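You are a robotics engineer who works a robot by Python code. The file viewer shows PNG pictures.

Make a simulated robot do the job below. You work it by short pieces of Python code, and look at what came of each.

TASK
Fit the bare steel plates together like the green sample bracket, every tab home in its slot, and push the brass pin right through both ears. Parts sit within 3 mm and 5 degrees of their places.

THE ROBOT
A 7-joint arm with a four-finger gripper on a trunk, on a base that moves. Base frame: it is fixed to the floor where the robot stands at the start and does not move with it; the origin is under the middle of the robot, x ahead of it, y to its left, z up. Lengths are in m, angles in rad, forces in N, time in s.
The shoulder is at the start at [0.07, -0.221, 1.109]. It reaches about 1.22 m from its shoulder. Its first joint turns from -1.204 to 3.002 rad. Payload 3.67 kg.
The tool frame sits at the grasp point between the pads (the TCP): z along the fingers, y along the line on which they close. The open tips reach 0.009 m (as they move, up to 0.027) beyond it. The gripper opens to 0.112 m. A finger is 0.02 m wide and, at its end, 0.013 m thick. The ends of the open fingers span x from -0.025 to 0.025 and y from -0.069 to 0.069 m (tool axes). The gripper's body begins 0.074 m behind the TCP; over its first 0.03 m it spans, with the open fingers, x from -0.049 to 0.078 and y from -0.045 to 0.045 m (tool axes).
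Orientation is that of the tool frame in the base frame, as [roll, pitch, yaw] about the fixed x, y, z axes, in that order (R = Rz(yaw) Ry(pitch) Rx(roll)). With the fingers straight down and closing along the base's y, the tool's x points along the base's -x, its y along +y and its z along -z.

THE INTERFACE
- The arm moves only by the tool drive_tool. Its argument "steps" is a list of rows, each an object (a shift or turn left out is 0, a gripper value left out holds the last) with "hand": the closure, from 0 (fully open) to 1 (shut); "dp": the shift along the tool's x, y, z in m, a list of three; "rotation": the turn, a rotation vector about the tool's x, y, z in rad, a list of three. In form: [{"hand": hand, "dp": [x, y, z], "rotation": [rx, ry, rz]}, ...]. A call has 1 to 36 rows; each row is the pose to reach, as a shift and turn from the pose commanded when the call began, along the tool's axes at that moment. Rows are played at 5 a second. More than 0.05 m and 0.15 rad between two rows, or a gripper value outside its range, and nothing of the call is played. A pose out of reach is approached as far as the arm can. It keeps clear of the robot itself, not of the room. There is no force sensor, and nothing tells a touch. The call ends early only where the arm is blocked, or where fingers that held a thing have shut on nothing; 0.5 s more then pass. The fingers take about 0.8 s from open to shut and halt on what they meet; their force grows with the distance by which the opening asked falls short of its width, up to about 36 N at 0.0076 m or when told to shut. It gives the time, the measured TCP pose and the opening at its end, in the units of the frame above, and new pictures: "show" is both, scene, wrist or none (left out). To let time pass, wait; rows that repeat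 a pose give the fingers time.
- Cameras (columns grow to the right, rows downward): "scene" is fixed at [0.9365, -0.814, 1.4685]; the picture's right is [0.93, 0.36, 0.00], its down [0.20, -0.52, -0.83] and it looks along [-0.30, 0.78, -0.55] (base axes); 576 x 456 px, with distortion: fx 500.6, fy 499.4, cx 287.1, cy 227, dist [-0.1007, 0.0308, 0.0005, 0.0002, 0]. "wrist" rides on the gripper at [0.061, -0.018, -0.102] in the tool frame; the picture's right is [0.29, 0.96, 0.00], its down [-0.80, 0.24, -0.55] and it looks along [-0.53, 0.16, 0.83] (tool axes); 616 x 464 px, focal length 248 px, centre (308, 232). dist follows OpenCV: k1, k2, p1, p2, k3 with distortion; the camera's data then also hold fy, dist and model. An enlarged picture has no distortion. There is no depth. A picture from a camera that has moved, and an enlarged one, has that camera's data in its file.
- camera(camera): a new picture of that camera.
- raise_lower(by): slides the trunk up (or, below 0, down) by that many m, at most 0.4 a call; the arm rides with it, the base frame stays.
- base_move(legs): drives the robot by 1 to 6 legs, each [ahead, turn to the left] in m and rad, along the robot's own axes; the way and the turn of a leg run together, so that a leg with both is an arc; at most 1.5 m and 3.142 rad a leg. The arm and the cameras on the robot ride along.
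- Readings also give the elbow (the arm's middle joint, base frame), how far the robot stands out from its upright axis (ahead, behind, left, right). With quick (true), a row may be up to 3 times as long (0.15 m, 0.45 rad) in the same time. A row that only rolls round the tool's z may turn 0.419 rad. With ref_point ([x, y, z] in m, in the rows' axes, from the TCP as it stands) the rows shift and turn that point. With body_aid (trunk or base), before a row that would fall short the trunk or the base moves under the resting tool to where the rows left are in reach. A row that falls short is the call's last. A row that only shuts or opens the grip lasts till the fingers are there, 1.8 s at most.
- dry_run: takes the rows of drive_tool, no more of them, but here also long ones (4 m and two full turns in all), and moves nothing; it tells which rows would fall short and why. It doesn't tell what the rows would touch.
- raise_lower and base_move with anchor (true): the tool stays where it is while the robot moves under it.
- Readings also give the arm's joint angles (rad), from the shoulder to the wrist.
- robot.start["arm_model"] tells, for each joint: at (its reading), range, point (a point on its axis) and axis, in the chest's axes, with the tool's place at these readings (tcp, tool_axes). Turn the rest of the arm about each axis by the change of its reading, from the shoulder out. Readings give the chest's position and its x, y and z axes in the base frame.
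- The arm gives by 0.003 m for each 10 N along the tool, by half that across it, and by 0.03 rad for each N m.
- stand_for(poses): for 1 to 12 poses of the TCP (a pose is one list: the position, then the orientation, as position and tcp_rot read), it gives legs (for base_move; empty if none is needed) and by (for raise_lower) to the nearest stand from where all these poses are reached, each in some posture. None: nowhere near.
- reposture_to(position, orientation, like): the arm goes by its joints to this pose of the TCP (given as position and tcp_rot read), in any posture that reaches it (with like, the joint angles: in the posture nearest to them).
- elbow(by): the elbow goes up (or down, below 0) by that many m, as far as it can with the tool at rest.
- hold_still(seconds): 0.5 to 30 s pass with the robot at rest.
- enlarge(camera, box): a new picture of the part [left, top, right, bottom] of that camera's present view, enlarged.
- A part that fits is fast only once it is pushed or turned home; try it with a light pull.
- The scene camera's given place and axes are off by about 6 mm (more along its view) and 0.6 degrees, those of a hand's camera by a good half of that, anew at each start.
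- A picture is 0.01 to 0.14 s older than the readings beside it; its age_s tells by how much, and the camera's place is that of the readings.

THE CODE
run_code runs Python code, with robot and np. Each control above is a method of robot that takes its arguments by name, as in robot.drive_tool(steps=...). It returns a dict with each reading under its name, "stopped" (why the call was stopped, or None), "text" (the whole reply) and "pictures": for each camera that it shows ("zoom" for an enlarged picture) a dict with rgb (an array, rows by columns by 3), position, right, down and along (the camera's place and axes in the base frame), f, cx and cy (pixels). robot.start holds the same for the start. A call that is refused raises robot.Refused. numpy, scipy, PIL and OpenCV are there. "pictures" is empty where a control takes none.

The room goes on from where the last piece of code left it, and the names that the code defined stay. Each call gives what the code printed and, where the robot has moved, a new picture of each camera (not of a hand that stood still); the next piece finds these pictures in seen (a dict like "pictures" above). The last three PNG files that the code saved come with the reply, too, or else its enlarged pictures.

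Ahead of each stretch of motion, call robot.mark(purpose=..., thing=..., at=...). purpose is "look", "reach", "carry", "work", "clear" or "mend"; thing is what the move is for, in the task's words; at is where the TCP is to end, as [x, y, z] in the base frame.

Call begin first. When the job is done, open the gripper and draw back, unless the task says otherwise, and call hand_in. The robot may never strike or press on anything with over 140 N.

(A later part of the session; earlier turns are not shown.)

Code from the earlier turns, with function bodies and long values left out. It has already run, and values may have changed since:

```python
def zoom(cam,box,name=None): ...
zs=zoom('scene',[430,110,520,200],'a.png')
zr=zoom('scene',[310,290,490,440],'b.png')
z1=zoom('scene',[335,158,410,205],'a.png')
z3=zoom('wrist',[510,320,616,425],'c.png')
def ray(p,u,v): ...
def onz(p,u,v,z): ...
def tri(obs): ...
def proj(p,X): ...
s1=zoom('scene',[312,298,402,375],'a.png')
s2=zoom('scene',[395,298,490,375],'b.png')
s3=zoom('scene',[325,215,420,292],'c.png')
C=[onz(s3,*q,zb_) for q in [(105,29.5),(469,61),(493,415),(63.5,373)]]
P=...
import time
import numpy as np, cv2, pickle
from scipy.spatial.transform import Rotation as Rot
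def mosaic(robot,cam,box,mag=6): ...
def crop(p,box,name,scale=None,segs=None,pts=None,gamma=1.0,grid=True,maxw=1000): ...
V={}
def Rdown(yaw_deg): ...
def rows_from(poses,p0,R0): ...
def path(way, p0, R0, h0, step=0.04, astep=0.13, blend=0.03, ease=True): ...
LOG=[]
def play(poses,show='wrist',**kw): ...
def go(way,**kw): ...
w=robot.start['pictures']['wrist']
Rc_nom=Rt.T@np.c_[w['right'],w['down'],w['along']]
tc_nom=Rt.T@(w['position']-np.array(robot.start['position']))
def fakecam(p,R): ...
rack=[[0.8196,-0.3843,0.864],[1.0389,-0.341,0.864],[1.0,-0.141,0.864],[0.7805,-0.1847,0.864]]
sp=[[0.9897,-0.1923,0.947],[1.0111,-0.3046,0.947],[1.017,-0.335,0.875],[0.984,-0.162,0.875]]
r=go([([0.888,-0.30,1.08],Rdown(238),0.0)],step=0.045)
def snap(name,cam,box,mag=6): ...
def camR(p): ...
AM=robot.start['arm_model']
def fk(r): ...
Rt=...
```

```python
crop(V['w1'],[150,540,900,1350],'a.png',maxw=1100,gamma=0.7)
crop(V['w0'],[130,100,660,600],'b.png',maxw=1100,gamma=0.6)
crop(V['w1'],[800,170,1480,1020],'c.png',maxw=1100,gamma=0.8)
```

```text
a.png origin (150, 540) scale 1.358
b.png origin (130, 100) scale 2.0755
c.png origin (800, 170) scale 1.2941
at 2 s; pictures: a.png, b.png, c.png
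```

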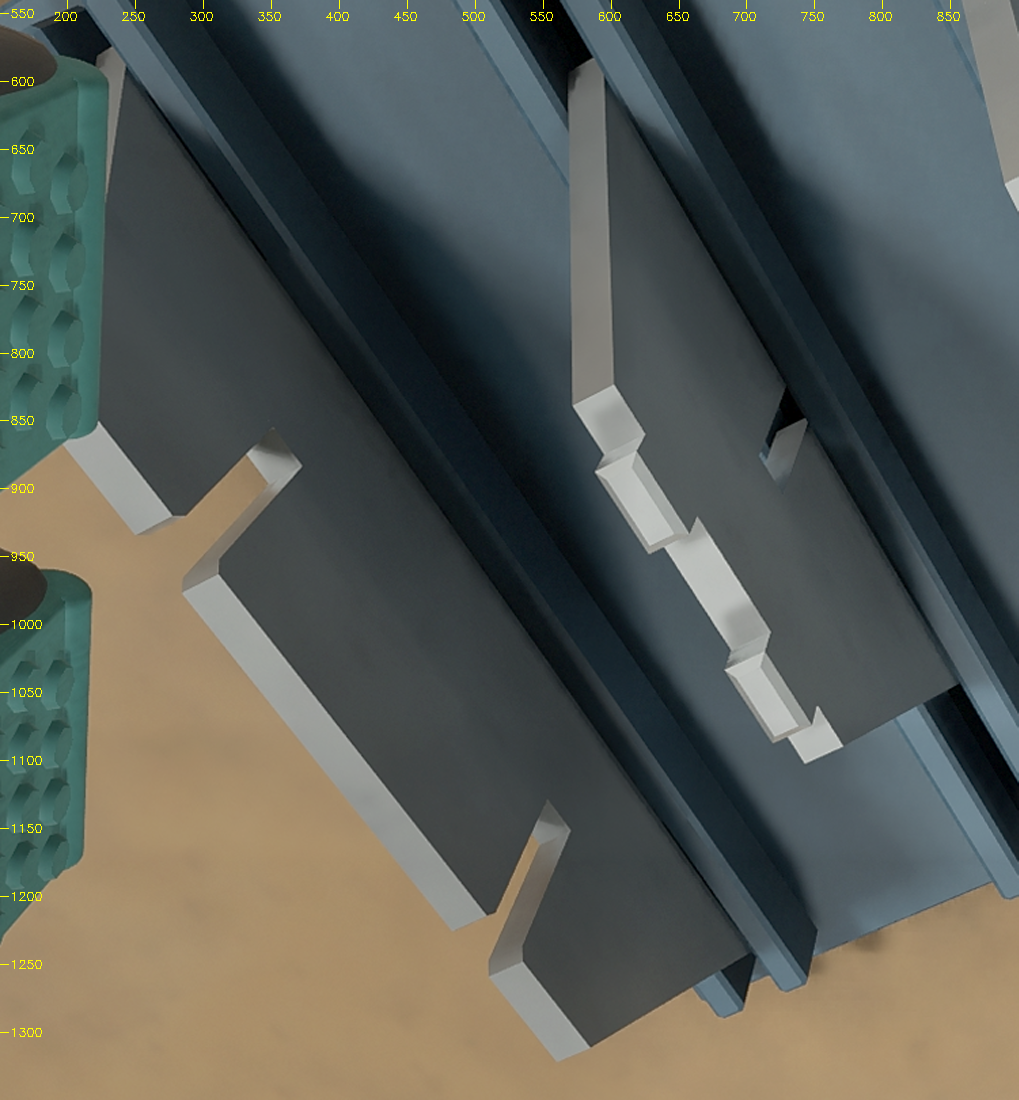

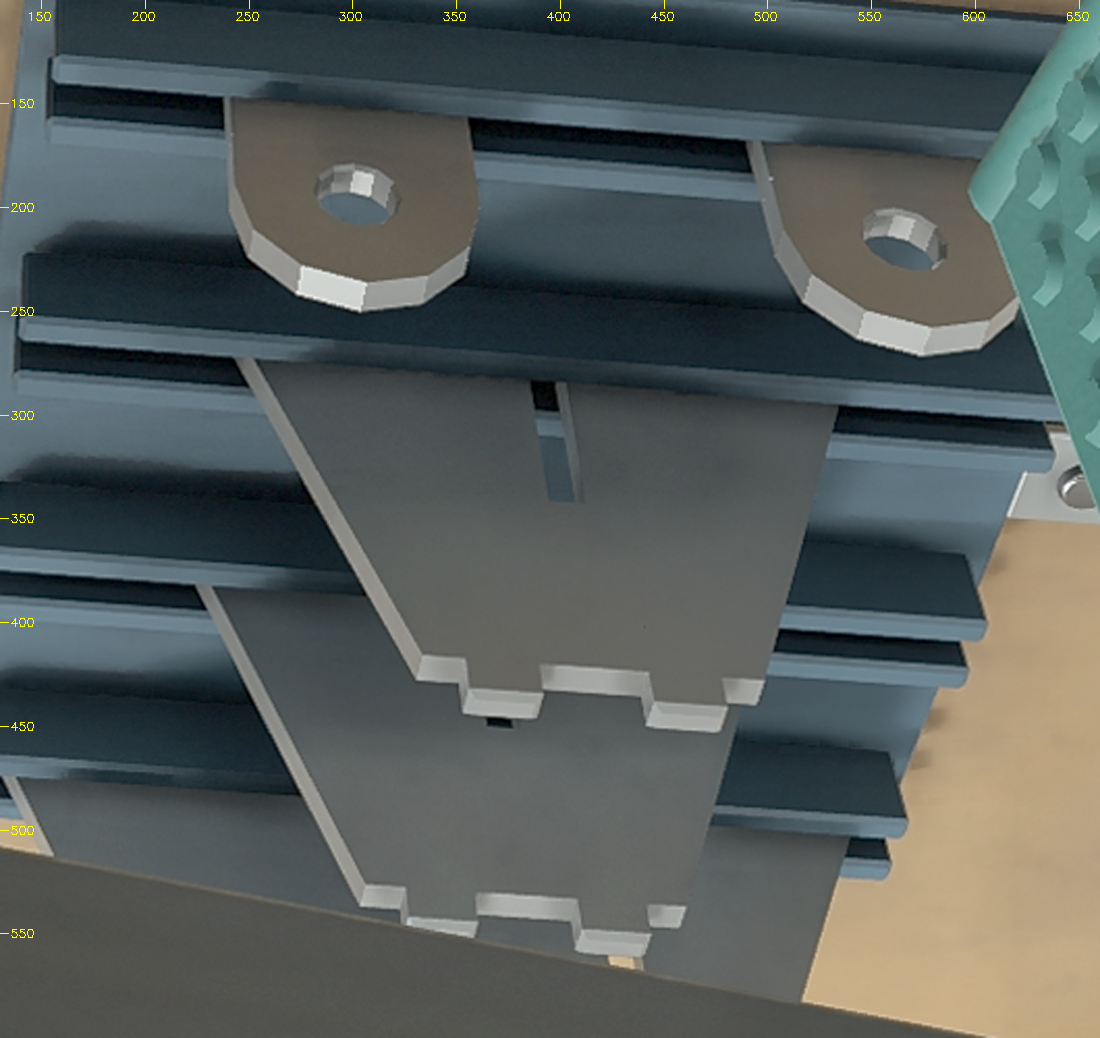

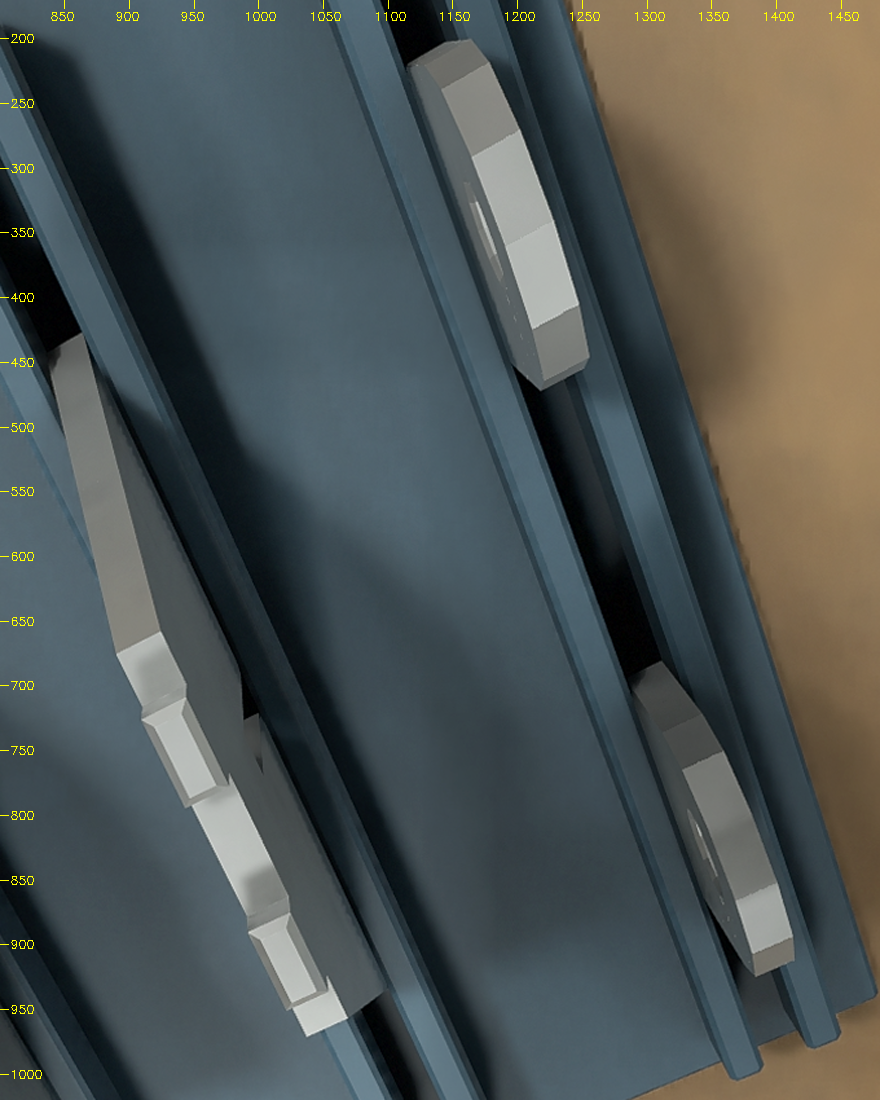

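```python
from scipy.optimize import least_squares
def cv_(src,dst,u,v):
    o,d=ray(src,u,v); return proj(V[dst],o+d)
A=lambda u,v:('w1',np.array([150+u/1.358,540+v/1.358]))
B=lambda u,v:('w0',np.array([130+u/2.0755,100+v/2.0755]))
Cc=lambda u,v:('w1',np.array([800+u/1.2941,170+v/1.2941]))
W1=lambda u,v:('w1',np.array([u,v])/0.6878)
W0=lambda u,v:('w0',np.array([u,v])/0.6938)
S=lambda s,u,v:('s0',cv_(s,'s0',u,v))
Z3=lambda u,v:('w0',cv_(z3,'w0',u,v))
pts={
'sp_f-':[S(s2,393,56),A(591,1047)],'sp_f+':[S(s2,417,57),A(557,1062)],
'sp_f1-':[S(s2,401,101),A(523,961)],'sp_f1+':[S(s2,424,103),A(489,976)],
'sp_f2-':[S(s2,406,126),A(487,915)],'sp_f2+':[S(s2,430,128),A(453,931)],
'sp_n2-':[S(s2,435,299),A(219,574)],'sp_n2+':[S(s2,460,301),A(183,592)],
'sp_n1-':[S(s2,440,328),A(172,516)],'sp_n1+':[S(s2,466,331),A(136,534)],
'sp_n-':[S(s2,450,386),A(99,422)],
'c2n-':[S(s2,176,262),A(613,385),B(366,884)],'c2n+':[S(s2,202,264),A(573,404),B(360,905)],
'c2f-':[S(s2,166,101),A(843,746),B(686,907)],'c2f+':[S(s2,190,103),A(805,763),B(681,927)],
'c1n-':[S(s1,423,236),Cc(160,632),B(422,654)],'c1n+':[S(s1,448,238),Cc(117,654),B(416,679)],
'c1f-':[S(s1,427,76),Cc(347,1018),B(765,680)],'c1f+':[S(s1,451,78),Cc(307,1036),B(759,705)],
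'e1a-':[Cc(553,222),B(365,282)],'e1a+':[Cc(505,246),B(360,311)],
'e1b-':[Cc(519,130),B(302,265)],'e1c-':[Cc(578,305),B(428,277)],
'e2a-':[Cc(751,815),B(930,326)],'e2b-':[Cc(724,752),B(862,311)],'e2b+':[Cc(682,770),B(855,338)],
'b1':[W1(760,956),S(s3,493,415)],'b2':[W1(924,1233),S(s3,469,61)],'b3':[W1(864,1042),S(s3,422.5,285.5)],'b4':[W1(913,1034),S(s3,359,267.5)],
'b5':[W1(947,941),S(s3,267,341.5)],'b6':[W1(759,940),S(s3,489,440)],
'sa1':[S(zs,189,194),Z3(585,160)],'sa2':[S(zs,137,346),Z3(351,100)],'sa3':[S(zs,412,396),Z3(188,207)],
'st1':[S(zs,256,183),Z3(465,275)],'st2':[S(zs,376,202),Z3(383,318)],'st3':[S(zs,280,103),Z3(602,305)],
'spin':[S(zs,331,124),Z3(486,357)],
'tp1':[W0(1229,220),S(z1,233,269)],'tp2':[W0(1305,146),S(z1,53,255)],'tp3':[W0(1291,135),S(z1,52,276)],
'pinh':[W0(1174,307),S(z1,467,263)],
'bolt1':[W1(380,133),W0(61,201),S(zr,275,403)],'bolt2':[W1(732,799),S(zr,271,67)],
'rk':[S(zr,41,348),W0(103,46)],'tr':[S(z1,543,356),W0(1084,306)],
}
names=list(pts)
X0=np.array([tri([(V[k],*q) for k,q in pts[n]])[0] for n in names])
def adj(p,d):
    R=camR(p); R2=R@Rot.from_rotvec(d[3:]).as_matrix(); q=dict(p); q.update(position=p['position']+R@d[:3],right=R2[:,0],down=R2[:,1],along=R2[:,2]); return q
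def res(x):
    cams={'s0':adj(V['s0'],x[:6]),'w0':adj(V['w0'],x[6:12]+x[12:18]),'w1':adj(V['w1'],x[6:12]+x[18:24])}
    X=x[24:].reshape(-1,3); r=[x[:6]/np.array([.005,.005,.008,.008,.008,.008]),x[6:12]/np.array([.003,.003,.004,.005,.005,.005]),x[12:24]/0.0003]
    for n,Xi in zip(names,X):
        for k,q in pts[n]: r.append(proj(cams[k],Xi)-q)
    zz=np.array([X[names.index(n)][2] for n in ('b1','b2','b3','b4','b5','sa1','sa2','sa3')]); r.append((zz-zz.mean())/0.0003)
    return np.concatenate(r)
sol=least_squares(res,np.r_[np.zeros(24),X0.ravel()],loss='soft_l1',x_scale=1e-3)
print(sol.x[:24].reshape(4,6),np.sqrt(np.mean(sol.fun**2)),np.abs(sol.fun).max())
XP=dict(zip(names,sol.x[24:].reshape(-1,3)))
for n in names: print(n,XP[n])
```

```text
[[ 0.001   0.0067 -0.0001 -0.0033  0.0021  0.0002]
 [ 0.0019  0.0013 -0.0012 -0.0002 -0.0026 -0.002 ]
 [ 0.      0.     -0.     -0.      0.     -0.0001]
 [ 0.     -0.      0.      0.     -0.      0.0001]] 3.281361068444672 30.88344083785796
sp_f- [ 0.9914 -0.1973  0.9392]
sp_f+ [ 0.9973 -0.1964  0.9399]
sp_f1- [ 0.9946 -0.2152  0.9398]
sp_f1+ [ 1.0003 -0.2144  0.9404]
sp_f2- [ 0.9965 -0.2239  0.9394]
sp_f2+ [ 1.0024 -0.2228  0.9397]
sp_n2- [ 1.0075 -0.283   0.9397]
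sp_n2+ [ 1.0131 -0.2821  0.9402]
sp_n1- [ 1.0093 -0.2919  0.9397]
sp_n1+ [ 1.0151 -0.2909  0.9398]
sp_n- [ 1.0142 -0.3048  0.9354]
c2n- [ 0.9474 -0.293   0.9398]
c2n+ [ 0.9532 -0.292   0.9401]
c2f- [ 0.9368 -0.2371  0.9399]
c2f+ [ 0.9428 -0.2358  0.9398]
c1n- [ 0.8875 -0.3043  0.9398]
c1n+ [ 0.8934 -0.3033  0.9401]
c1f- [ 0.8769 -0.2487  0.9402]
c1f+ [ 0.8828 -0.2475  0.9403]
e1a- [ 0.8309 -0.3326  0.9184]
e1a+ [ 0.8369 -0.3316  0.9187]
e1b- [ 0.8329 -0.3427  0.9157]
e1c- [ 0.8291 -0.3228  0.9161]
e2a- [ 0.8163 -0.2539  0.919 ]
e2b- [ 0.8184 -0.2628  0.9163]
e2b+ [ 0.8243 -0.2618  0.9163]
b1 [ 0.8991 -0.0867  0.8674]
b2 [0.8579 0.1116 0.8674]
b3 [ 0.8662 -0.028   0.8673]
b4 [ 0.8451 -0.027   0.8674]
b5 [ 0.8252 -0.0751  0.8673]
b6 [ 0.8989 -0.0856  0.8562]
sa1 [0.9321 0.5704 0.8674]
sa2 [0.9233 0.3679 0.8674]
sa3 [1.0567 0.3632 0.8674]
st1 [0.9635 0.4105 0.9473]
st2 [1.021  0.4103 0.9466]
st3 [0.9688 0.5246 0.9466]
spin [0.9924 0.4226 0.9782]
tp1 [0.7454 0.2269 0.8792]
tp2 [0.6904 0.2148 0.8804]
tp3 [0.6903 0.2156 0.8722]
pinh [0.813  0.2613 0.8775]
bolt1 [ 0.936  -0.3821  0.8616]
bolt2 [ 0.8936 -0.159   0.8619]
rk [ 0.8242 -0.3896  0.858 ]
tr [0.8424 0.2423 0.8594]
at 2 s; pictures: none, as the robot has not moved
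```

```python
lib3=r'''
from scipy.optimize import least_squares
from scipy.ndimage import map_coordinates, gaussian_filter1d
# shapes in mm; local x along the plate, y thickness, z up
class Sh:
    def __init__(s): s.v=[];s.e=[];s.f=[];s.tag=[]
    def add(s,p): s.v.append(p); return len(s.v)-1
    def edge(s,a,b,t=''): s.e.append((a,b)); s.tag.append(t)
    def loft(s,A,B,t='',eA=True,eB=True,side=True,skip=()):
        a=[s.add(p) for p in A]; b=[s.add(p) for p in B]; n=len(a)
        for i in range(n):
            j=(i+1)%n; tt=t[i] if isinstance(t,list) else t
            if i not in skip:
                if eA: s.edge(a[i],a[j],tt)
                if eB: s.edge(b[i],b[j],tt)
            if side: s.edge(a[i],b[i],tt)
            s.f.append([[a[i],a[j],b[j],b[i]]])
        return a,b
    def prism(s,prof,t,holes=(),tags=''):
        L=[s.loft([(x,-t/2,z) for x,z in pr],[(x,t/2,z) for x,z in pr],tags if k==0 else 'hole') for k,pr in enumerate([prof]+list(holes))]
        s.f.append([l[0] for l in L]); s.f.append([l[1] for l in L])
    def slab(s,w,l,t,holes):
        L=[s.loft(rect(x,y,a,b,0),rect(x,y,a,b,-t),'slot' if k else 'out',eB=(k==0),side=(k==0)) for k,(x,y,a,b) in enumerate([(0,0,w,l)]+holes)]
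        s.f.append([l[0] for l in L]); s.f.append([l[1] for l in L])
    def tip(s,x,w,t,z0,z1,c,tag):
        a,b=s.loft(rect(x,0,w,t,z0),rect(x,0,w-2*c,t-2*c,z1),tag,eA=False); s.f.append([b])
    def box(s,lo,hi):
        c=[(lo[i]+hi[i])/2 for i in range(3)]
        a,b=s.loft(rect(c[0],c[1],hi[0]-lo[0],hi[1]-lo[1],lo[2]),rect(c[0],c[1],hi[0]-lo[0],hi[1]-lo[1],hi[2])); s.f+=[[a],[b]]
    def done(s): s.v=np.array(s.v,float)*1e-3; s.e=np.array(s.e); return s
def rect(x,y,a,b,z): return [(x-a/2,y-b/2,z),(x+a/2,y-b/2,z),(x+a/2,y+b/2,z),(x-a/2,y+b/2,z)]
def sh_base(P):
    s=Sh(); s.slab(P['bw'],P['bl'],P['bt'],[(0,k*P['sy'],P['sw'],P['sl']) for k in (-1,1)]+[(j*P['cx'],k*P['cy'],P['cl'],P['sw']) for j in (-1,1) for k in (-1,1)]); return s.done()
def sh_top(P):
    s=Sh(); s.slab(P['tw'],P['tl'],P['tt'],[(0,k*P['ey'],P['el'],P['sw']) for k in (-1,1)]+[(j*P['ux'],k*P['cy'],P['ul'],P['sw']) for j in (-1,1) for k in (-1,1)]); return s.done()
def mirror(h): return h+[(-x,z) for x,z in h[::-1]]
def sh_spine(P): # origin: middle of the top edge
    H=P['H'];c=P['cy'];m=P['mouth']/2;w=P['lapw']/2;tw=P['stw']/2;sy=P['sy'];zt=-H-P['tab']+P['chh']
    h=[(sy-tw,-H),(sy-tw,zt),(sy+tw,zt),(sy+tw,-H),(P['sb'],-H),(P['sa'],0),(c+m,0),(c+w,-P['md']),(c+w,-P['lap']),(c-w,-P['lap']),(c-w,-P['md']),(c-m,0)]
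    s=Sh(); s.prism(mirror(h),P['t'])
    for k in (-1,1): s.tip(k*sy,2*tw,P['t'],zt,-H-P['tab'],P['ch'],'tip')
    return s.done()
def sh_cross(P):
    H=P['H'];m=P['mouth']/2;w=P['lapw']/2;tw=P['ctw']/2;cx=P['cx'];zt=-H-P['tab']+P['chh'];u=P['ux'];uw=P['utw']/2;zu=P['utab']-P['uchh']
    h=[(w,-P['clap']),(w,-H+P['md']),(m,-H),(cx-tw,-H),(cx-tw,zt),(cx+tw,zt),(cx+tw,-H),(P['cb'],-H),(P['ca'],0),(u+uw,0),(u+uw,zu),(u-uw,zu),(u-uw,0)]
    s=Sh(); s.prism(mirror(h),P['t'])
    for k in (-1,1):
        s.tip(k*cx,2*tw,P['t'],zt,-H-P['tab'],P['ch'],'tip'); s.tip(k*u,2*uw,P['t'],zu,P['utab'],P['uch'],'utip')
    return s.done()
def sh_ear(P): # origin: hole centre
    R=P['er'];H=P['eh'];tw=P['etw']/2;zt=-H-P['etab']+P['chh']
    arc=[(R*np.cos(a),R*np.sin(a)) for a in np.radians(np.arange(0,181,30))]
    pr=[(tw,zt),(tw,-H),(P['eb'],-H)]+arc+[(-P['eb'],-H),(-tw,-H),(-tw,zt)]
    ho=[(P['hr']*np.cos(a),P['hz']+P['hr']*np.sin(a)) for a in np.radians(np.arange(0,360,30))]
    s=Sh(); s.prism(pr,P['t'],[ho]); s.tip(0,2*tw,P['t'],zt,-H-P['etab'],P['ch'],'tip'); return s.done()
def sh_clip(P):
    s=Sh(); a=[s.add(p) for p in rect(0,0,P['clipw'],P['clipl'],0)]
    for i in (0,1,3): s.edge(a[i],a[(i+1)%4])
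    return s.done()
def sh_rack(P):
    s=Sh(); s.box((-P['rw']/2,-P['rl']/2,-3),(P['rw']/2,P['rl']/2,0))
    for i in range(4):
        for k in (-1,1):
            x=(i-1.5)*P['rp']+k*P['rg']; s.box((x-3,-P['rrl']/2,0),(x+3,P['rrl']/2,P['rh']))
    return s.done()
def tipz(w): return -28+np.sqrt(55.**2-(w/2-15.3)**2)
def sh_grip(w,m=1.5):
    s=Sh(); zt=tipz(w)
    for k in (-1,1):
        for j in (-1,1):
            x0,x1=j*15-10-m,j*15+10+m
            for (ya,yb,za,zb) in ((w/2+0.3,w/2+13+m,zt-40,zt+m),(w/2+3,w/2+23+m,zt-54,zt-33)):
                s.box((x0,min(k*ya,k*yb),za),(x1,max(k*ya,k*yb),zb))
            a,b=s.loft(rect(j*15,k*(w/2+11),22+m,26,zt-46),rect(j*15,k*26,22+m,30,-74)); s.f+=[[a],[b]]
    s.box((-31,-43,-150),(31,43,-76))
    for k in (-1,1): s.box((-30,k*28-11,-84),(30,k*28+11,-65))
    return s.done()
SHP=dict(base=sh_base,top=sh_top,spine=sh_spine,cross=sh_cross,ear=sh_ear,clip=sh_clip,rack=sh_rack)
K6=['x','y','z','rx','ry','rz']
def k6(n,w=K6): return [n+'.'+k for k in w]
def setpose(n,p,yaw=0,rx=0,ry=0):
    for k,v in zip(k6(n),list(np.array(p)*1000)+[rx,ry,np.radians(yaw)*1000]): P[k]=float(v)
def setRt(n,R,t):
    for k,v in zip(k6(n),np.r_[t,Rot.from_matrix(R).as_euler('xyz')]*1000): P[k]=float(v)
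def getpose(n,Q=None):
    Q=Q or P
    if '@' in n:
        a,b=n.split('@'); R,t=getpose(a,Q); Rt,tt=toolpose(b,Q); return Rt@FLIP@R,tt+Rt@FLIP@t
    a=np.array([Q[k] for k in k6(n)])*1e-3; return Rot.from_euler('xyz',a[3:]).as_matrix(),a[:3]
FLIP=np.diag([1.,-1,-1])
def toolnom(k):
    p=V[k]
    if 'Rc' not in p: p['Rc']=camR(p)
    R=p['Rc']@RC.T; return R,p['position']-R@TC
def toolpose(k,Q=None):
    Q=Q or P; R,t=toolnom(k); d=np.array([Q.get(n,0) for n in k6('d'+k)])*1e-3
    return Rot.from_rotvec(d[3:]).as_matrix()@R,t+d[:3]
def campose(k,Q=None):
    Q=Q or P; p=V[k]
    if p['cam']=='scene':
        if 'Rc' not in p: p['Rc']=camR(p)
        d=np.array([Q[n] for n in k6('scene')])*1e-3; return p['Rc']@Rot.from_rotvec(d[3:]).as_matrix(),p['position']+p['Rc']@d[:3]
    R,t=toolpose(p.get('same',k),Q); d=np.array([Q[n] for n in k6('he')])*1e-3
    return R@Rot.from_rotvec(d[3:]).as_matrix()@RC,t+R@(TC+d[:3])
def cam(k):
    R,t=campose(k); q=dict(V[k]); q.update(position=t,right=R[:,0],down=R[:,1],along=R[:,2]); return q
def pj(k,X,Rt):
    Y=(X-Rt[1])@Rt[0]; p=V[k]; return np.c_[p['cx']+p['f']*Y[:,0]/Y[:,2],p['cy']+p['f']*Y[:,1]/Y[:,2]]
def hidden(X,o,solids):
    D=o-X; D/=np.linalg.norm(D,axis=1)[:,None]; hid=np.zeros(len(X),bool)
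    for W,fs in solids:
        for f in fs:
            a=W[f[0]]; n=np.cross(a-a[0],np.roll(a,-1,0)-a[0]).sum(0); ln=np.linalg.norm(n)
            if ln<1e-12: continue
            n/=ln; den=D@n; den[np.abs(den)<1e-9]=1e-9; t=((a[0]-X)@n)/den
            idx=np.where((t>2e-5)&(t<np.linalg.norm(o-X,axis=1))&~hid)[0]
            if not len(idx): continue
            ax=[i for i in range(3) if i!=np.argmax(np.abs(n))]; Q=(X[idx]+D[idx]*t[idx,None])[:,ax]; ins=np.zeros(len(idx),bool)
            for lp in f:
                q=W[lp][:,ax]
                for p1,p2 in zip(q,np.roll(q,-1,0)):
                    if p1[1]!=p2[1]: ins^=((p1[1]>Q[:,1])!=(p2[1]>Q[:,1]))&(Q[:,0]<(p2[0]-p1[0])*(Q[:,1]-p1[1])/(p2[1]-p1[1])+p1[0])
            hid[idx[ins]]=True
    return hid
def world(shape,pose,Q=None):
    Q=Q or P; s=SHP[shape](Q); R,t=getpose(pose,Q); return s,s.v@R.T+t
def pieces(k,plen=22):
    p=V[k]; Rt=campose(k); objs=[(o,)+world(*o) for o in p['objs']]
    solids=[(W,s.f) for o,s,W in objs]+[(W,s.f) for s,W in [world(*o) for o in p.get('occ',[])]]
    if 'grip' in p:
        g=sh_grip(p['grip'][1]); R,t=toolpose(p['grip'][0]); solids.append((g.v@R.T+t,g.f))
    out=[];Xs=[]; H,Wd=p['rgb'].shape[:2]
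    for o,s,W in objs:
        q=pj(k,W,Rt); front=((W-Rt[1])@Rt[0][:,2])>0.02
        for i,(a,b) in enumerate(s.e):
            if not(front[a] and front[b]): continue
            L=np.linalg.norm(q[a]-q[b])
            if L<7 or L>6000: continue
            n=max(1,int(round((L-4)/plen))); ts=np.linspace(2/L,1-2/L,n+1)
            for t0,t1 in zip(ts[:-1],ts[1:]):
                X=W[a]+np.array([t0,(t0+t1)/2,t1])[:,None]*(W[b]-W[a]); u=pj(k,X,Rt)
                if u.min()<8 or u[:,0].max()>Wd-9 or u[:,1].max()>H-9: continue
                if not all(p['mask'][int(u[1,1])+dy,int(u[1,0])+dx] for dx in (-7,7) for dy in (-7,7)): continue
                out.append((o,a,b,u[0],u[2],s.tag[i])); Xs.append(X)
    if not out: return []
    h=hidden(np.concatenate(Xs),Rt[1],solids).reshape(-1,3).any(1)
    return [x for x,hh in zip(out,h) if not hh]
def measure(k,rng=5,thr=2.5):
    p=V[k]
    if 'fl' not in p: p['fl']=p['rgb'].astype(np.float32)
    out=[]; ss=np.arange(-rng-3,rng+3.01,0.5)
    pcs=pieces(k)
    if not pcs: p['meas']={}; return 0
    U0=np.array([x[3] for x in pcs]);U1=np.array([x[4] for x in pcs]); Ls=np.linalg.norm(U1-U0,axis=1); Ds=(U1-U0)/Ls[:,None]
    ids=np.array([hash((x[0],x[1],x[2])) for x in pcs])
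    for ii,(o,a,b,u0,u1,tag) in enumerate(pcs):
        if tag in p.get('skip',()): continue
        L=Ls[ii]; d=Ds[ii]; n=np.array([-d[1],d[0]]); m=(u0+u1)/2
        al=((m-U0)*Ds).sum(1); near=(np.abs(Ds@d)>0.93)&(al>-2)&(al<Ls+2)&(ids!=ids[ii])
        off=((U0[near]+Ds[near]*al[near,None])-m)@n
        if len(off) and np.abs(off).min()<2.6: continue
        lo=max([-rng]+list(off[off<0]*0.6)); hi=min([rng]+list(off[off>0]*0.6))
        G=u0+np.linspace(0,L,max(3,int(L)))[:,None,None]*d+ss[None,:,None]*n-0.5
        pr=cv2.remap(p['fl'],G[...,0].astype(np.float32),G[...,1].astype(np.float32),cv2.INTER_LINEAR).mean(0)
        if ((pr[:,1]>1.45*pr[:,0]+3)&(pr[:,1]>pr[:,2]*1.02)).any(): continue
        g=np.sqrt((gaussian_filter1d(pr,1.3,axis=0,order=1,mode='nearest')**2).mean(1))*2
        pk=[i for i in range(1,len(ss)-1) if g[i]>=g[i-1] and g[i]>g[i+1] and lo<=ss[i]<=hi and g[i]>thr]
        if not pk: continue
        i=max(pk,key=lambda i:g[i]*np.exp(-0.5*(ss[i]/rng)**2))
        s=ss[i]+0.5*0.5*(g[i-1]-g[i+1])/(g[i-1]-2*g[i]+g[i+1])
        out.append((o,a,b,m+s*n,min(1,g[i]/8)*min(1,L/15)**0.5))
    M={}
    for o in p['objs']:
        r=[x for x in out if x[0]==o]
        if r: M[o]=(np.array([x[1] for x in r]),np.array([x[2] for x in r]),np.array([x[3] for x in r]),np.array([x[4] for x in r]))
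    p['meas']=M; return len(out)
def vres(k,Q,cache,only=None):
    Rt=campose(k,Q); out={}
    for o,(a,b,m,w) in V[k]['meas'].items():
        if only is not None and not only(o): continue
        if o[0] not in cache: cache[o[0]]=SHP[o[0]](Q).v
        R,t=getpose(o[1],Q); q=pj(k,cache[o[0]]@R.T+t,Rt); d=q[b]-q[a]; e=m-q[a]
        out[o]=(d[:,0]*e[:,1]-d[:,1]*e[:,0])/np.linalg.norm(d,axis=1)
    return out
PRI={}
def solve(views,free,it=4,sig=0.6,c=1.0,extra=None):
    free=list(dict.fromkeys(free))
    for n in free: P.setdefault(n,0.)
    x00=np.array([P[n] for n in free])
    mu=np.array([PRI[n][0] if n in PRI else P[n] for n in free]); sd=np.array([PRI[n][1] if n in PRI else (30 if '.r' in n else 5) for n in free])
    for _ in range(it):
        cache={}; base={k:vres(k,P,cache) for k in views}; sl={};N=0
        for k in views:
            for o in base[k]: sl[k,o]=slice(N,N+len(base[k][o])); N+=len(base[k][o])
        r=np.zeros(N);w=np.zeros(N)
        for (k,o),s in sl.items(): r[s]=base[k][o]; w[s]=V[k]['meas'][o][3]
        J=np.zeros((N,len(free))); e0=extra(P) if extra else np.zeros(0); Je=np.zeros((len(e0),len(free)))
        for j,n in enumerate(free):
            Q=dict(P); Q[n]+=0.01; ob=n.split('.')[0]; ch=cache if '.' in n else {}
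            for k in views:
                kk=V[k].get('same',k)
                allv='.' not in n or ob=='d'+kk or (ob=='scene' and V[k]['cam']=='scene') or (ob=='he' and V[k]['cam']=='wrist')
                only=None if allv else (lambda o:ob==o[1].split('@')[0] or ('@' in o[1] and ob=='d'+o[1].split('@')[1]))
                if only is not None and not any(only(o) for o in base[k]): continue
                for o,v in vres(k,Q,ch,only).items(): J[sl[k,o],j]=(v-base[k][o])/0.01
            if extra: Je[:,j]=(extra(Q)-e0)/0.01
        x=np.array([P[n] for n in free]); dx=np.zeros(len(free))
        for _ in range(8):
            rr=r+J@dx; W=w**2/sig**2/(1+(rr/c)**2)
            A=J.T@(J*W[:,None])+np.diag(1/sd**2)+Je.T@Je; dx=-np.linalg.solve(A,J.T@(W*r)+(x-mu)/sd**2+Je.T@e0)
        for n,v in zip(free,x+dx): P[n]=float(v)
        if np.abs(dx).max()<0.3: break
    global SD; SD=dict(zip(free,np.sqrt(np.diag(np.linalg.inv(A)))))
def fit(views,free,rngs=(8,4,2.5),keep=(),extra=None):
    for g in rngs:
        for k in views:
            if k not in keep: measure(k,g)
        solve(views,free,c=max(0.5,g/4),extra=extra)
def report(views):
    for k in views: print(k,{o[1]:(len(v),round(float(np.median(np.abs(v))),2)) for o,v in vres(k,P,{}).items()})
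def show(ns): print('  '.join('%s=%.2f(%.2f)'%(n,P[n],SD.get(n,0)) for n in ns))
def overlay(k,name,box=None,pts=False,of=None,pad=30,**kw):
    pcs=pieces(k,10); segs=[(x[3],x[4]) for x in pcs]
    if box is None:
        u=np.array([x[3] for x in pcs if of is None or x[0][1].split('@')[0] in of]); box=[*(u.min(0)-pad),*(u.max(0)+pad)]
    crop(V[k],box,name,segs=segs,pts=np.concatenate([m[2] for m in V[k]['meas'].values()]) if pts else None,**kw)
'''
open('lib3.py','w').write(lib3); exec(lib3)
# nominal mount
al=np.array([-0.53,0.1605,0.8327]); rt=np.array([0.29,0.9575,0.0]); al/=np.linalg.norm(al); rt-=al*(rt@al); rt/=np.linalg.norm(rt)
RC=np.c_[rt,np.cross(al,rt),al]; TC=np.array([0.0612,-0.0184,-0.102]); print(RC)
P=dict(bw=133.7,bl=202.8,bt=12,sy=63,sw=6.7,sl=25,cx=36.4,cy=34.6,cl=20.6,tw=57,tl=114.5,tt=8.5,ey=16,el=26,ux=15.2,ul=13,
 H=70.5,mouth=9,lapw=6.7,md=3,stw=24.3,tab=10.5,chh=2.5,ch=1.4,sb=88,sa=57.3,lap=35.5,t=6,ctw=20,cb=54,ca=28.5,clap=35,utw=12.4,utab=7,uchh=2.5,uch=1.4,
 er=20,eh=31,etw=25.3,etab=7,eb=20,hr=6.7,hz=0,clipw=24,clipl=24,rw=223,rl=203,rp=61,rg=6.5,rrl=191,rh=25)
SD={}
for n,v in zip(k6('scene'),sol.x[:6]*1000): P[n]=v
for n,v in zip(k6('he'),np.r_[RC@sol.x[6:9],RC@sol.x[9:12]]*1000): P[n]=v
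for n,s_ in zip(k6('scene'),[5,5,8,8,8,8]): PRI[n]=(0,s_)
for n,s_ in zip(k6('he'),[3,3,3,5,5,5]): PRI[n]=(0,s_)
setpose('base',(XP['b1']+XP['b2'])/2-0.0668*np.array([np.cos(.205),np.sin(.205),0]),11.75)
setpose('sample',(XP['sa1']+XP['sa3'])/2,-2.3)
setpose('spine',np.mean([XP[n] for n in names if n[:2]=='sp' and n[4:5] in ('1','2')],0),100.7)
setpose('c1',np.mean([XP[n] for n in names if n[:2]=='c1'],0),100.7)
setpose('c2',np.mean([XP[n] for n in names if n[:2]=='c2'],0),100.7)
setpose('e1',(XP['e1a-']+XP['e1a+'])/2-[0,0,0.02],100.7)
setpose('e2',XP['e2a-']+[0.003,0.0005,-0.0203],100.7)
rc=(XP['bolt1']+XP['bolt2'])/2; setpose('rack',[rc[0],rc[1],0.859],10.7)
setpose('clip1',XP['bolt1']-[0,0,0.003],10.7);setpose('clip2',XP['bolt2']-[0,0,0.003],190.7)
q=[onz(cam('s0'),*cv_(z1,'s0',*u),0.8798) for u in [(80,95),(247,108),(233,269),(53,255)]]; print(q)
setpose('top',np.mean(q,0),11)
RK=[('cross','c1'),('cross','c2'),('ear','e1'),('ear','e2')]; CL=[('clip','clip1'),('clip','clip2')]
V['s0'].update(objs=[('base','base'),('spine','spine'),('top','top')]+RK+CL,occ=[('rack','rack')])
V['w0'].update(objs=[('spine','spine'),('top','top')]+RK+CL,occ=[('rack','rack')],grip=('w0',112))
V['w1'].update(objs=[('base','base'),('spine','spine')]+RK+CL,occ=[('rack','rack')],grip=('w1',112))
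overlay('s0','a.png',maxw=1400);overlay('w0','b.png',maxw=1400);overlay('w1','c.png',maxw=1300)
```

```text
[[ 0.2899 -0.7969 -0.53  ]
 [ 0.9571  0.2414  0.1605]
 [ 0.     -0.5538  0.8327]]
[array([0.6687, 0.3274, 0.8798]), array([0.7241, 0.338 , 0.8798]), array([0.7455, 0.2269, 0.8798]), array([0.6902, 0.2156, 0.8798])]
a.png origin (148, 315) scale 0.8154
b.png origin (25, 138) scale 0.7025
c.png origin (213, 54) scale 0.7893
at 2 s; pictures: a.png, b.png, c.png
```

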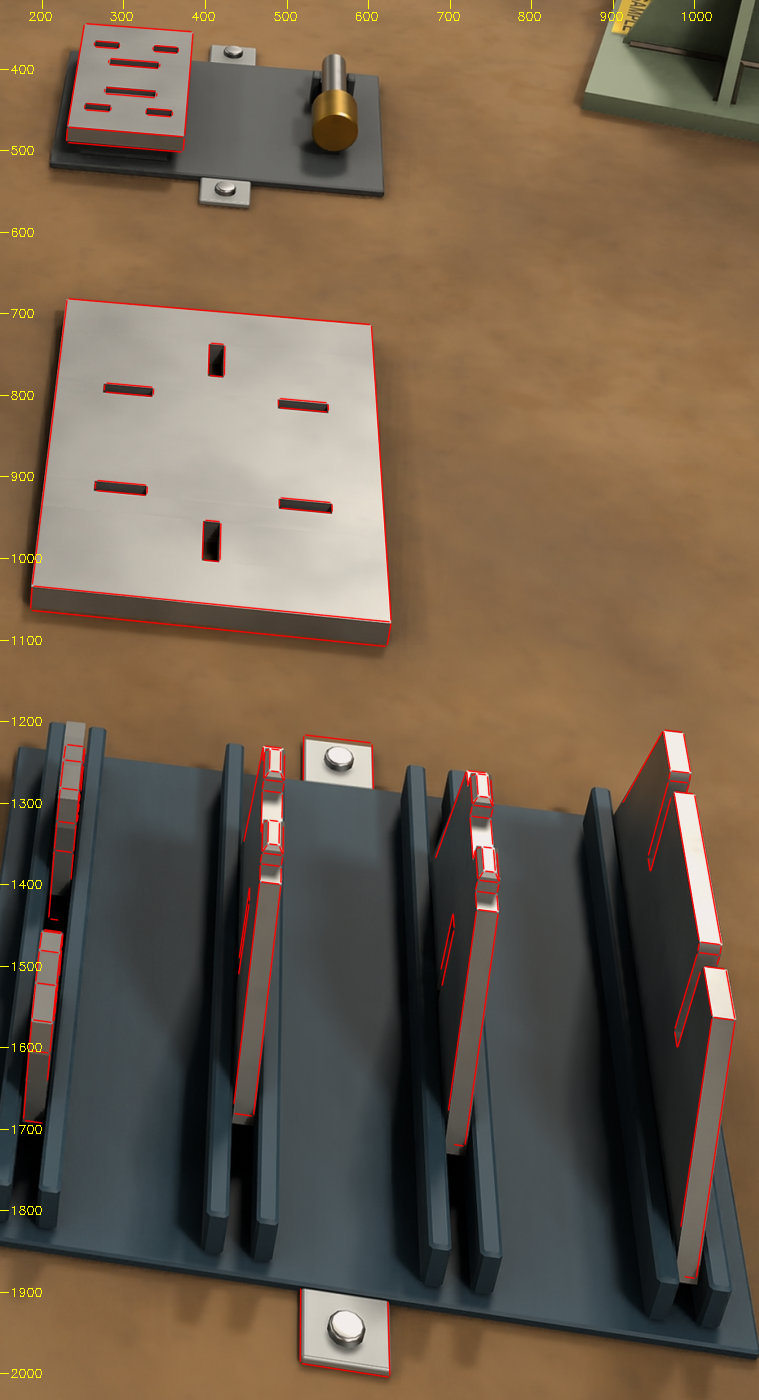

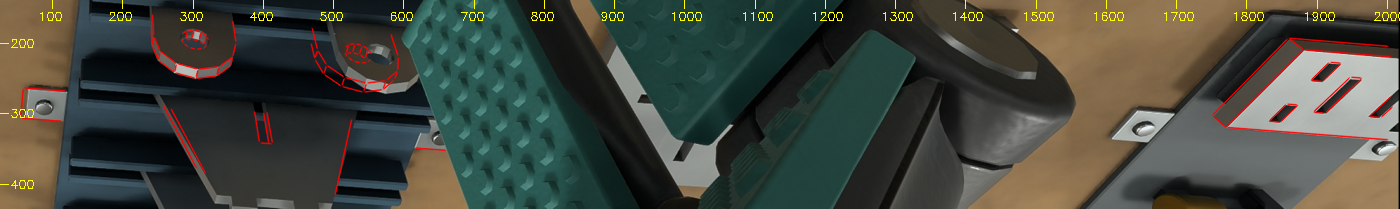

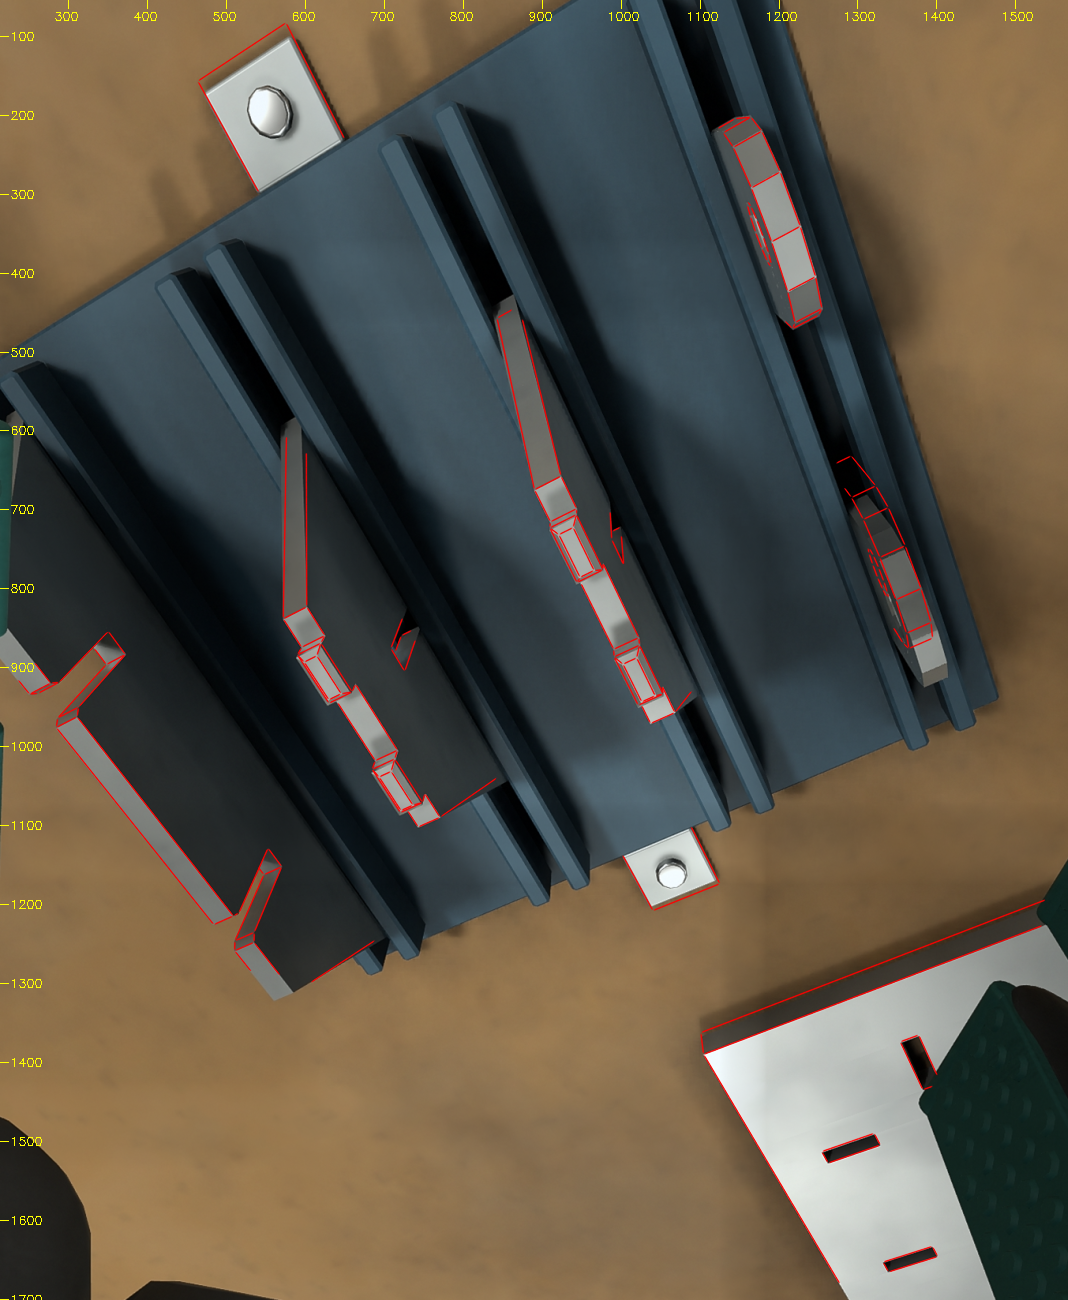

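```python
lib4=r'''
def sh_grip(w,m=1.0):
    s=Sh(); zt=tipz(w)
    for k in (-1,1):
        for j in (-1,1):
            x0,x1=j*15-10-m,j*15+10+m
            for (ya,yb,za,zb) in ((w/2+0.3,w/2+13+m,zt-40,zt+m),(w/2+3,w/2+23+m,zt-54,zt-33)):
                s.box((x0,min(k*ya,k*yb),za),(x1,max(k*ya,k*yb),zb))
            a,b=s.loft(rect(j*15,k*(w/2+11),22+m,26,zt-46),rect(j*15,k*26,22+m,24,-74)); s.f+=[[a],[b]]
    s.box((-31,-43,-150),(31,43,-81))
    for k in (-1,1): s.box((-28,k*28-9,-84),(28,k*28+9,-67))
    return s.done()
def merge(parts):
    s=Sh()
    for sh,yaw,t in parts:
        n=len(s.v); R=Rot.from_euler('z',yaw,degrees=True).as_matrix()
        s.v+=list(sh.v*1000@R.T+t); s.e+=list(sh.e+n); s.tag+=sh.tag; s.f+=[[[i+n for i in l] for l in f] for f in sh.f]
    return s.done()
def sh_sample(P):
    H=P['H'];c=sh_cross(P);e=sh_ear(P)
    return merge([(sh_base(P),0,(0,0,0)),(sh_spine(P),90,(0,0,H)),(sh_top(P),0,(0,0,H+P['tt']))]+[(c,0,(0,k*P['cy'],H)) for k in (-1,1)]+[(e,0,(0,k*P['ey'],H+P['tt']+P['eh'])) for k in (-1,1)])
SHP['sample']=sh_sample
'''
open('lib4.py','w').write(lib4); exec(lib4)
P['e2.x']-=1.8;P['e2.y']+=9.6;P['e2.z']=P['e1.z'];P['cb']=57.3;P['bt']=10.5;P['clipl']=20;P['sb']=90;P['utab']=6;P['H']=71;P['eh']=31
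for o in ('spine','c1','c2','e1','e2'): PRI[o+'.rx']=(0,10);PRI[o+'.ry']=(0,1)
for o in ('clip1','clip2'): PRI[o+'.z']=(859,2)
def dpri(k,sp=0.25,sr=0.3):
    for n,s_ in zip(k6('d'+k),[sp]*3+[sr]*3): PRI[n]=(0,s_)
dpri('w0');dpri('w1')
L4=['x','y','z','rz']
DIM=['bw','bl','bt','sy','sw','sl','cx','cy','cl','tw','tl','tt','ey','el','ux','ul','H','mouth','lapw','md','sb','sa','lap','t','cb','ca','clap','utw','utab','uch','uchh','er','eh','eb','hr','hz','clipw']
for n in DIM: PRI[n]=(P[n],2)
FREE=k6('scene')+k6('he')+k6('dw0')+k6('dw1')+sum([k6(o) for o in ('spine','c1','c2','e1','e2')],[])+sum([k6(o,L4) for o in ('base','top','clip1','clip2','sample')],[])+DIM
for k in ('s0','w0'): V[k]['objs'].append(('sample','sample'))
t0=time.time()
fit(['s0','w0','w1'],FREE,rngs=(8,6,4,2.5))
print(time.time()-t0)
report(['s0','w0','w1']);show(FREE)
overlay('s0','a.png',of=['sample'],maxw=1000,gamma=0.7);overlay('w0','b.png',maxw=1600,gamma=0.7);overlay('w1','c.png',maxw=1400,gamma=0.7)
```

```text
4.096685886383057
s0 {'base': (135, 0.05), 'spine': (82, 0.05), 'top': (60, 0.05), 'c1': (50, 0.09), 'c2': (62, 0.07), 'e1': (20, 0.14), 'e2': (14, 0.03), 'clip1': (11, 0.24), 'clip2': (7, 0.08), 'sample': (131, 0.06)}
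w0 {'spine': (6, 0.09), 'top': (58, 0.06), 'c1': (45, 0.08), 'c2': (37, 0.09), 'e1': (35, 0.21), 'e2': (37, 0.22), 'clip1': (6, 0.7), 'clip2': (1, 0.33), 'sample': (200, 0.09)}
w1 {'base': (88, 0.05), 'spine': (84, 0.04), 'c1': (87, 0.08), 'c2': (79, 0.06), 'e1': (47, 0.07), 'e2': (34, 0.07), 'clip1': (18, 0.07), 'clip2': (10, 0.11)}
scene.x=0.32(1.93)  scene.y=7.47(0.96)  scene.z=6.37(2.35)  scene.rx=-3.33(0.42)  scene.ry=3.09(2.02)  scene.rz=-2.09(1.38)  he.x=-0.30(0.97)  he.y=3.40(0.96)  he.z=-0.56(1.25)  he.rx=4.45(0.44)  he.ry=-1.20(0.39)  he.rz=-1.15(2.42)  dw0.x=0.02(0.25)  dw0.y=0.01(0.25)  dw0.z=0.31(0.21)  dw0.rx=-0.09(0.27)  dw0.ry=-0.29(0.28)  dw0.rz=-0.06(0.25)  dw1.x=-0.02(0.25)  dw1.y=-0.01(0.25)  dw1.z=-0.30(0.21)  dw1.rx=-0.20(0.27)  dw1.ry=0.21(0.28)  dw1.rz=0.06(0.25)  spine.x=1002.95(1.07)  spine.y=-252.72(1.09)  spine.z=940.44(1.03)  spine.rx=-0.18(1.09)  spine.ry=-0.27(0.76)  spine.rz=1759.73(2.47)  c1.x=884.14(0.86)  c1.y=-275.54(0.87)  c1.z=940.45(1.03)  c1.rx=-0.75(0.85)  c1.ry=-0.43(0.81)  c1.rz=1759.86(2.51)  c2.x=943.54(0.96)  c2.y=-264.11(0.98)  c2.z=940.41(1.02)  c2.rx=-0.24(0.95)  c2.ry=-0.25(0.74)  c2.rz=1759.88(2.52)  e1.x=833.31(0.85)  e1.y=-331.41(0.85)  e1.z=898.59(1.03)  e1.rx=-0.81(1.65)  e1.ry=0.05(0.90)  e1.rz=1760.05(2.93)  e2.x=816.26(0.70)  e2.y=-242.40(0.71)  e2.z=898.72(1.03)  e2.rx=-0.90(1.65)  e2.ry=-0.04(0.97)  e2.rz=1759.61(3.00)  base.x=812.27(0.66)  base.y=-1.73(0.74)  base.z=867.12(1.05)  base.rz=205.54(2.45)  top.x=706.84(1.02)  top.y=275.27(1.03)  top.z=879.58(1.06)  top.rz=188.69(2.77)  clip1.x=935.25(1.09)  clip1.y=-380.35(1.11)  clip1.z=859.22(1.04)  clip1.rz=188.66(4.31)  clip2.x=892.82(0.78)  clip2.y=-159.33(0.83)  clip2.z=859.73(1.05)  clip2.rz=3331.16(8.16)  sample.x=992.65(1.70)  sample.y=464.36(1.71)  sample.z=867.44(1.09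)  sample.rz=-42.77(2.47)  bw=133.21(0.32)  bl=201.98(0.51)  bt=10.03(0.06)  sy=62.57(0.21)  sw=6.45(0.07)  sl=24.61(0.29)  cx=36.29(0.12)  cy=34.29(0.09)  cl=20.57(0.15)  tw=56.58(0.15)  tl=113.30(0.33)  tt=8.13(0.06)  ey=15.16(0.08)  el=24.59(0.31)  ux=15.12(0.04)  ul=12.44(0.25)  H=70.75(0.18)  mouth=9.00(0.10)  lapw=6.66(0.05)  md=2.66(0.42)  sb=88.74(0.26)  sa=56.51(0.16)  lap=35.50(0.20)  t=6.15(0.02)  cb=56.53(0.15)  ca=28.25(0.08)  clap=34.95(0.23)  utw=12.14(0.05)  utab=7.06(0.07)  uch=1.24(0.02)  uchh=1.25(0.07)  er=20.20(0.06)  eh=30.26(0.10)  eb=20.19(0.08)  hr=7.22(0.10)  hz=0.01(0.15)  clipw=22.61(0.07)
a.png origin (833, 28) scale 1.9531
b.png origin (32, 138) scale 0.8056
c.png origin (194, 73) scale 0.8
at 2 s; pictures: a.png, b.png, c.png
```

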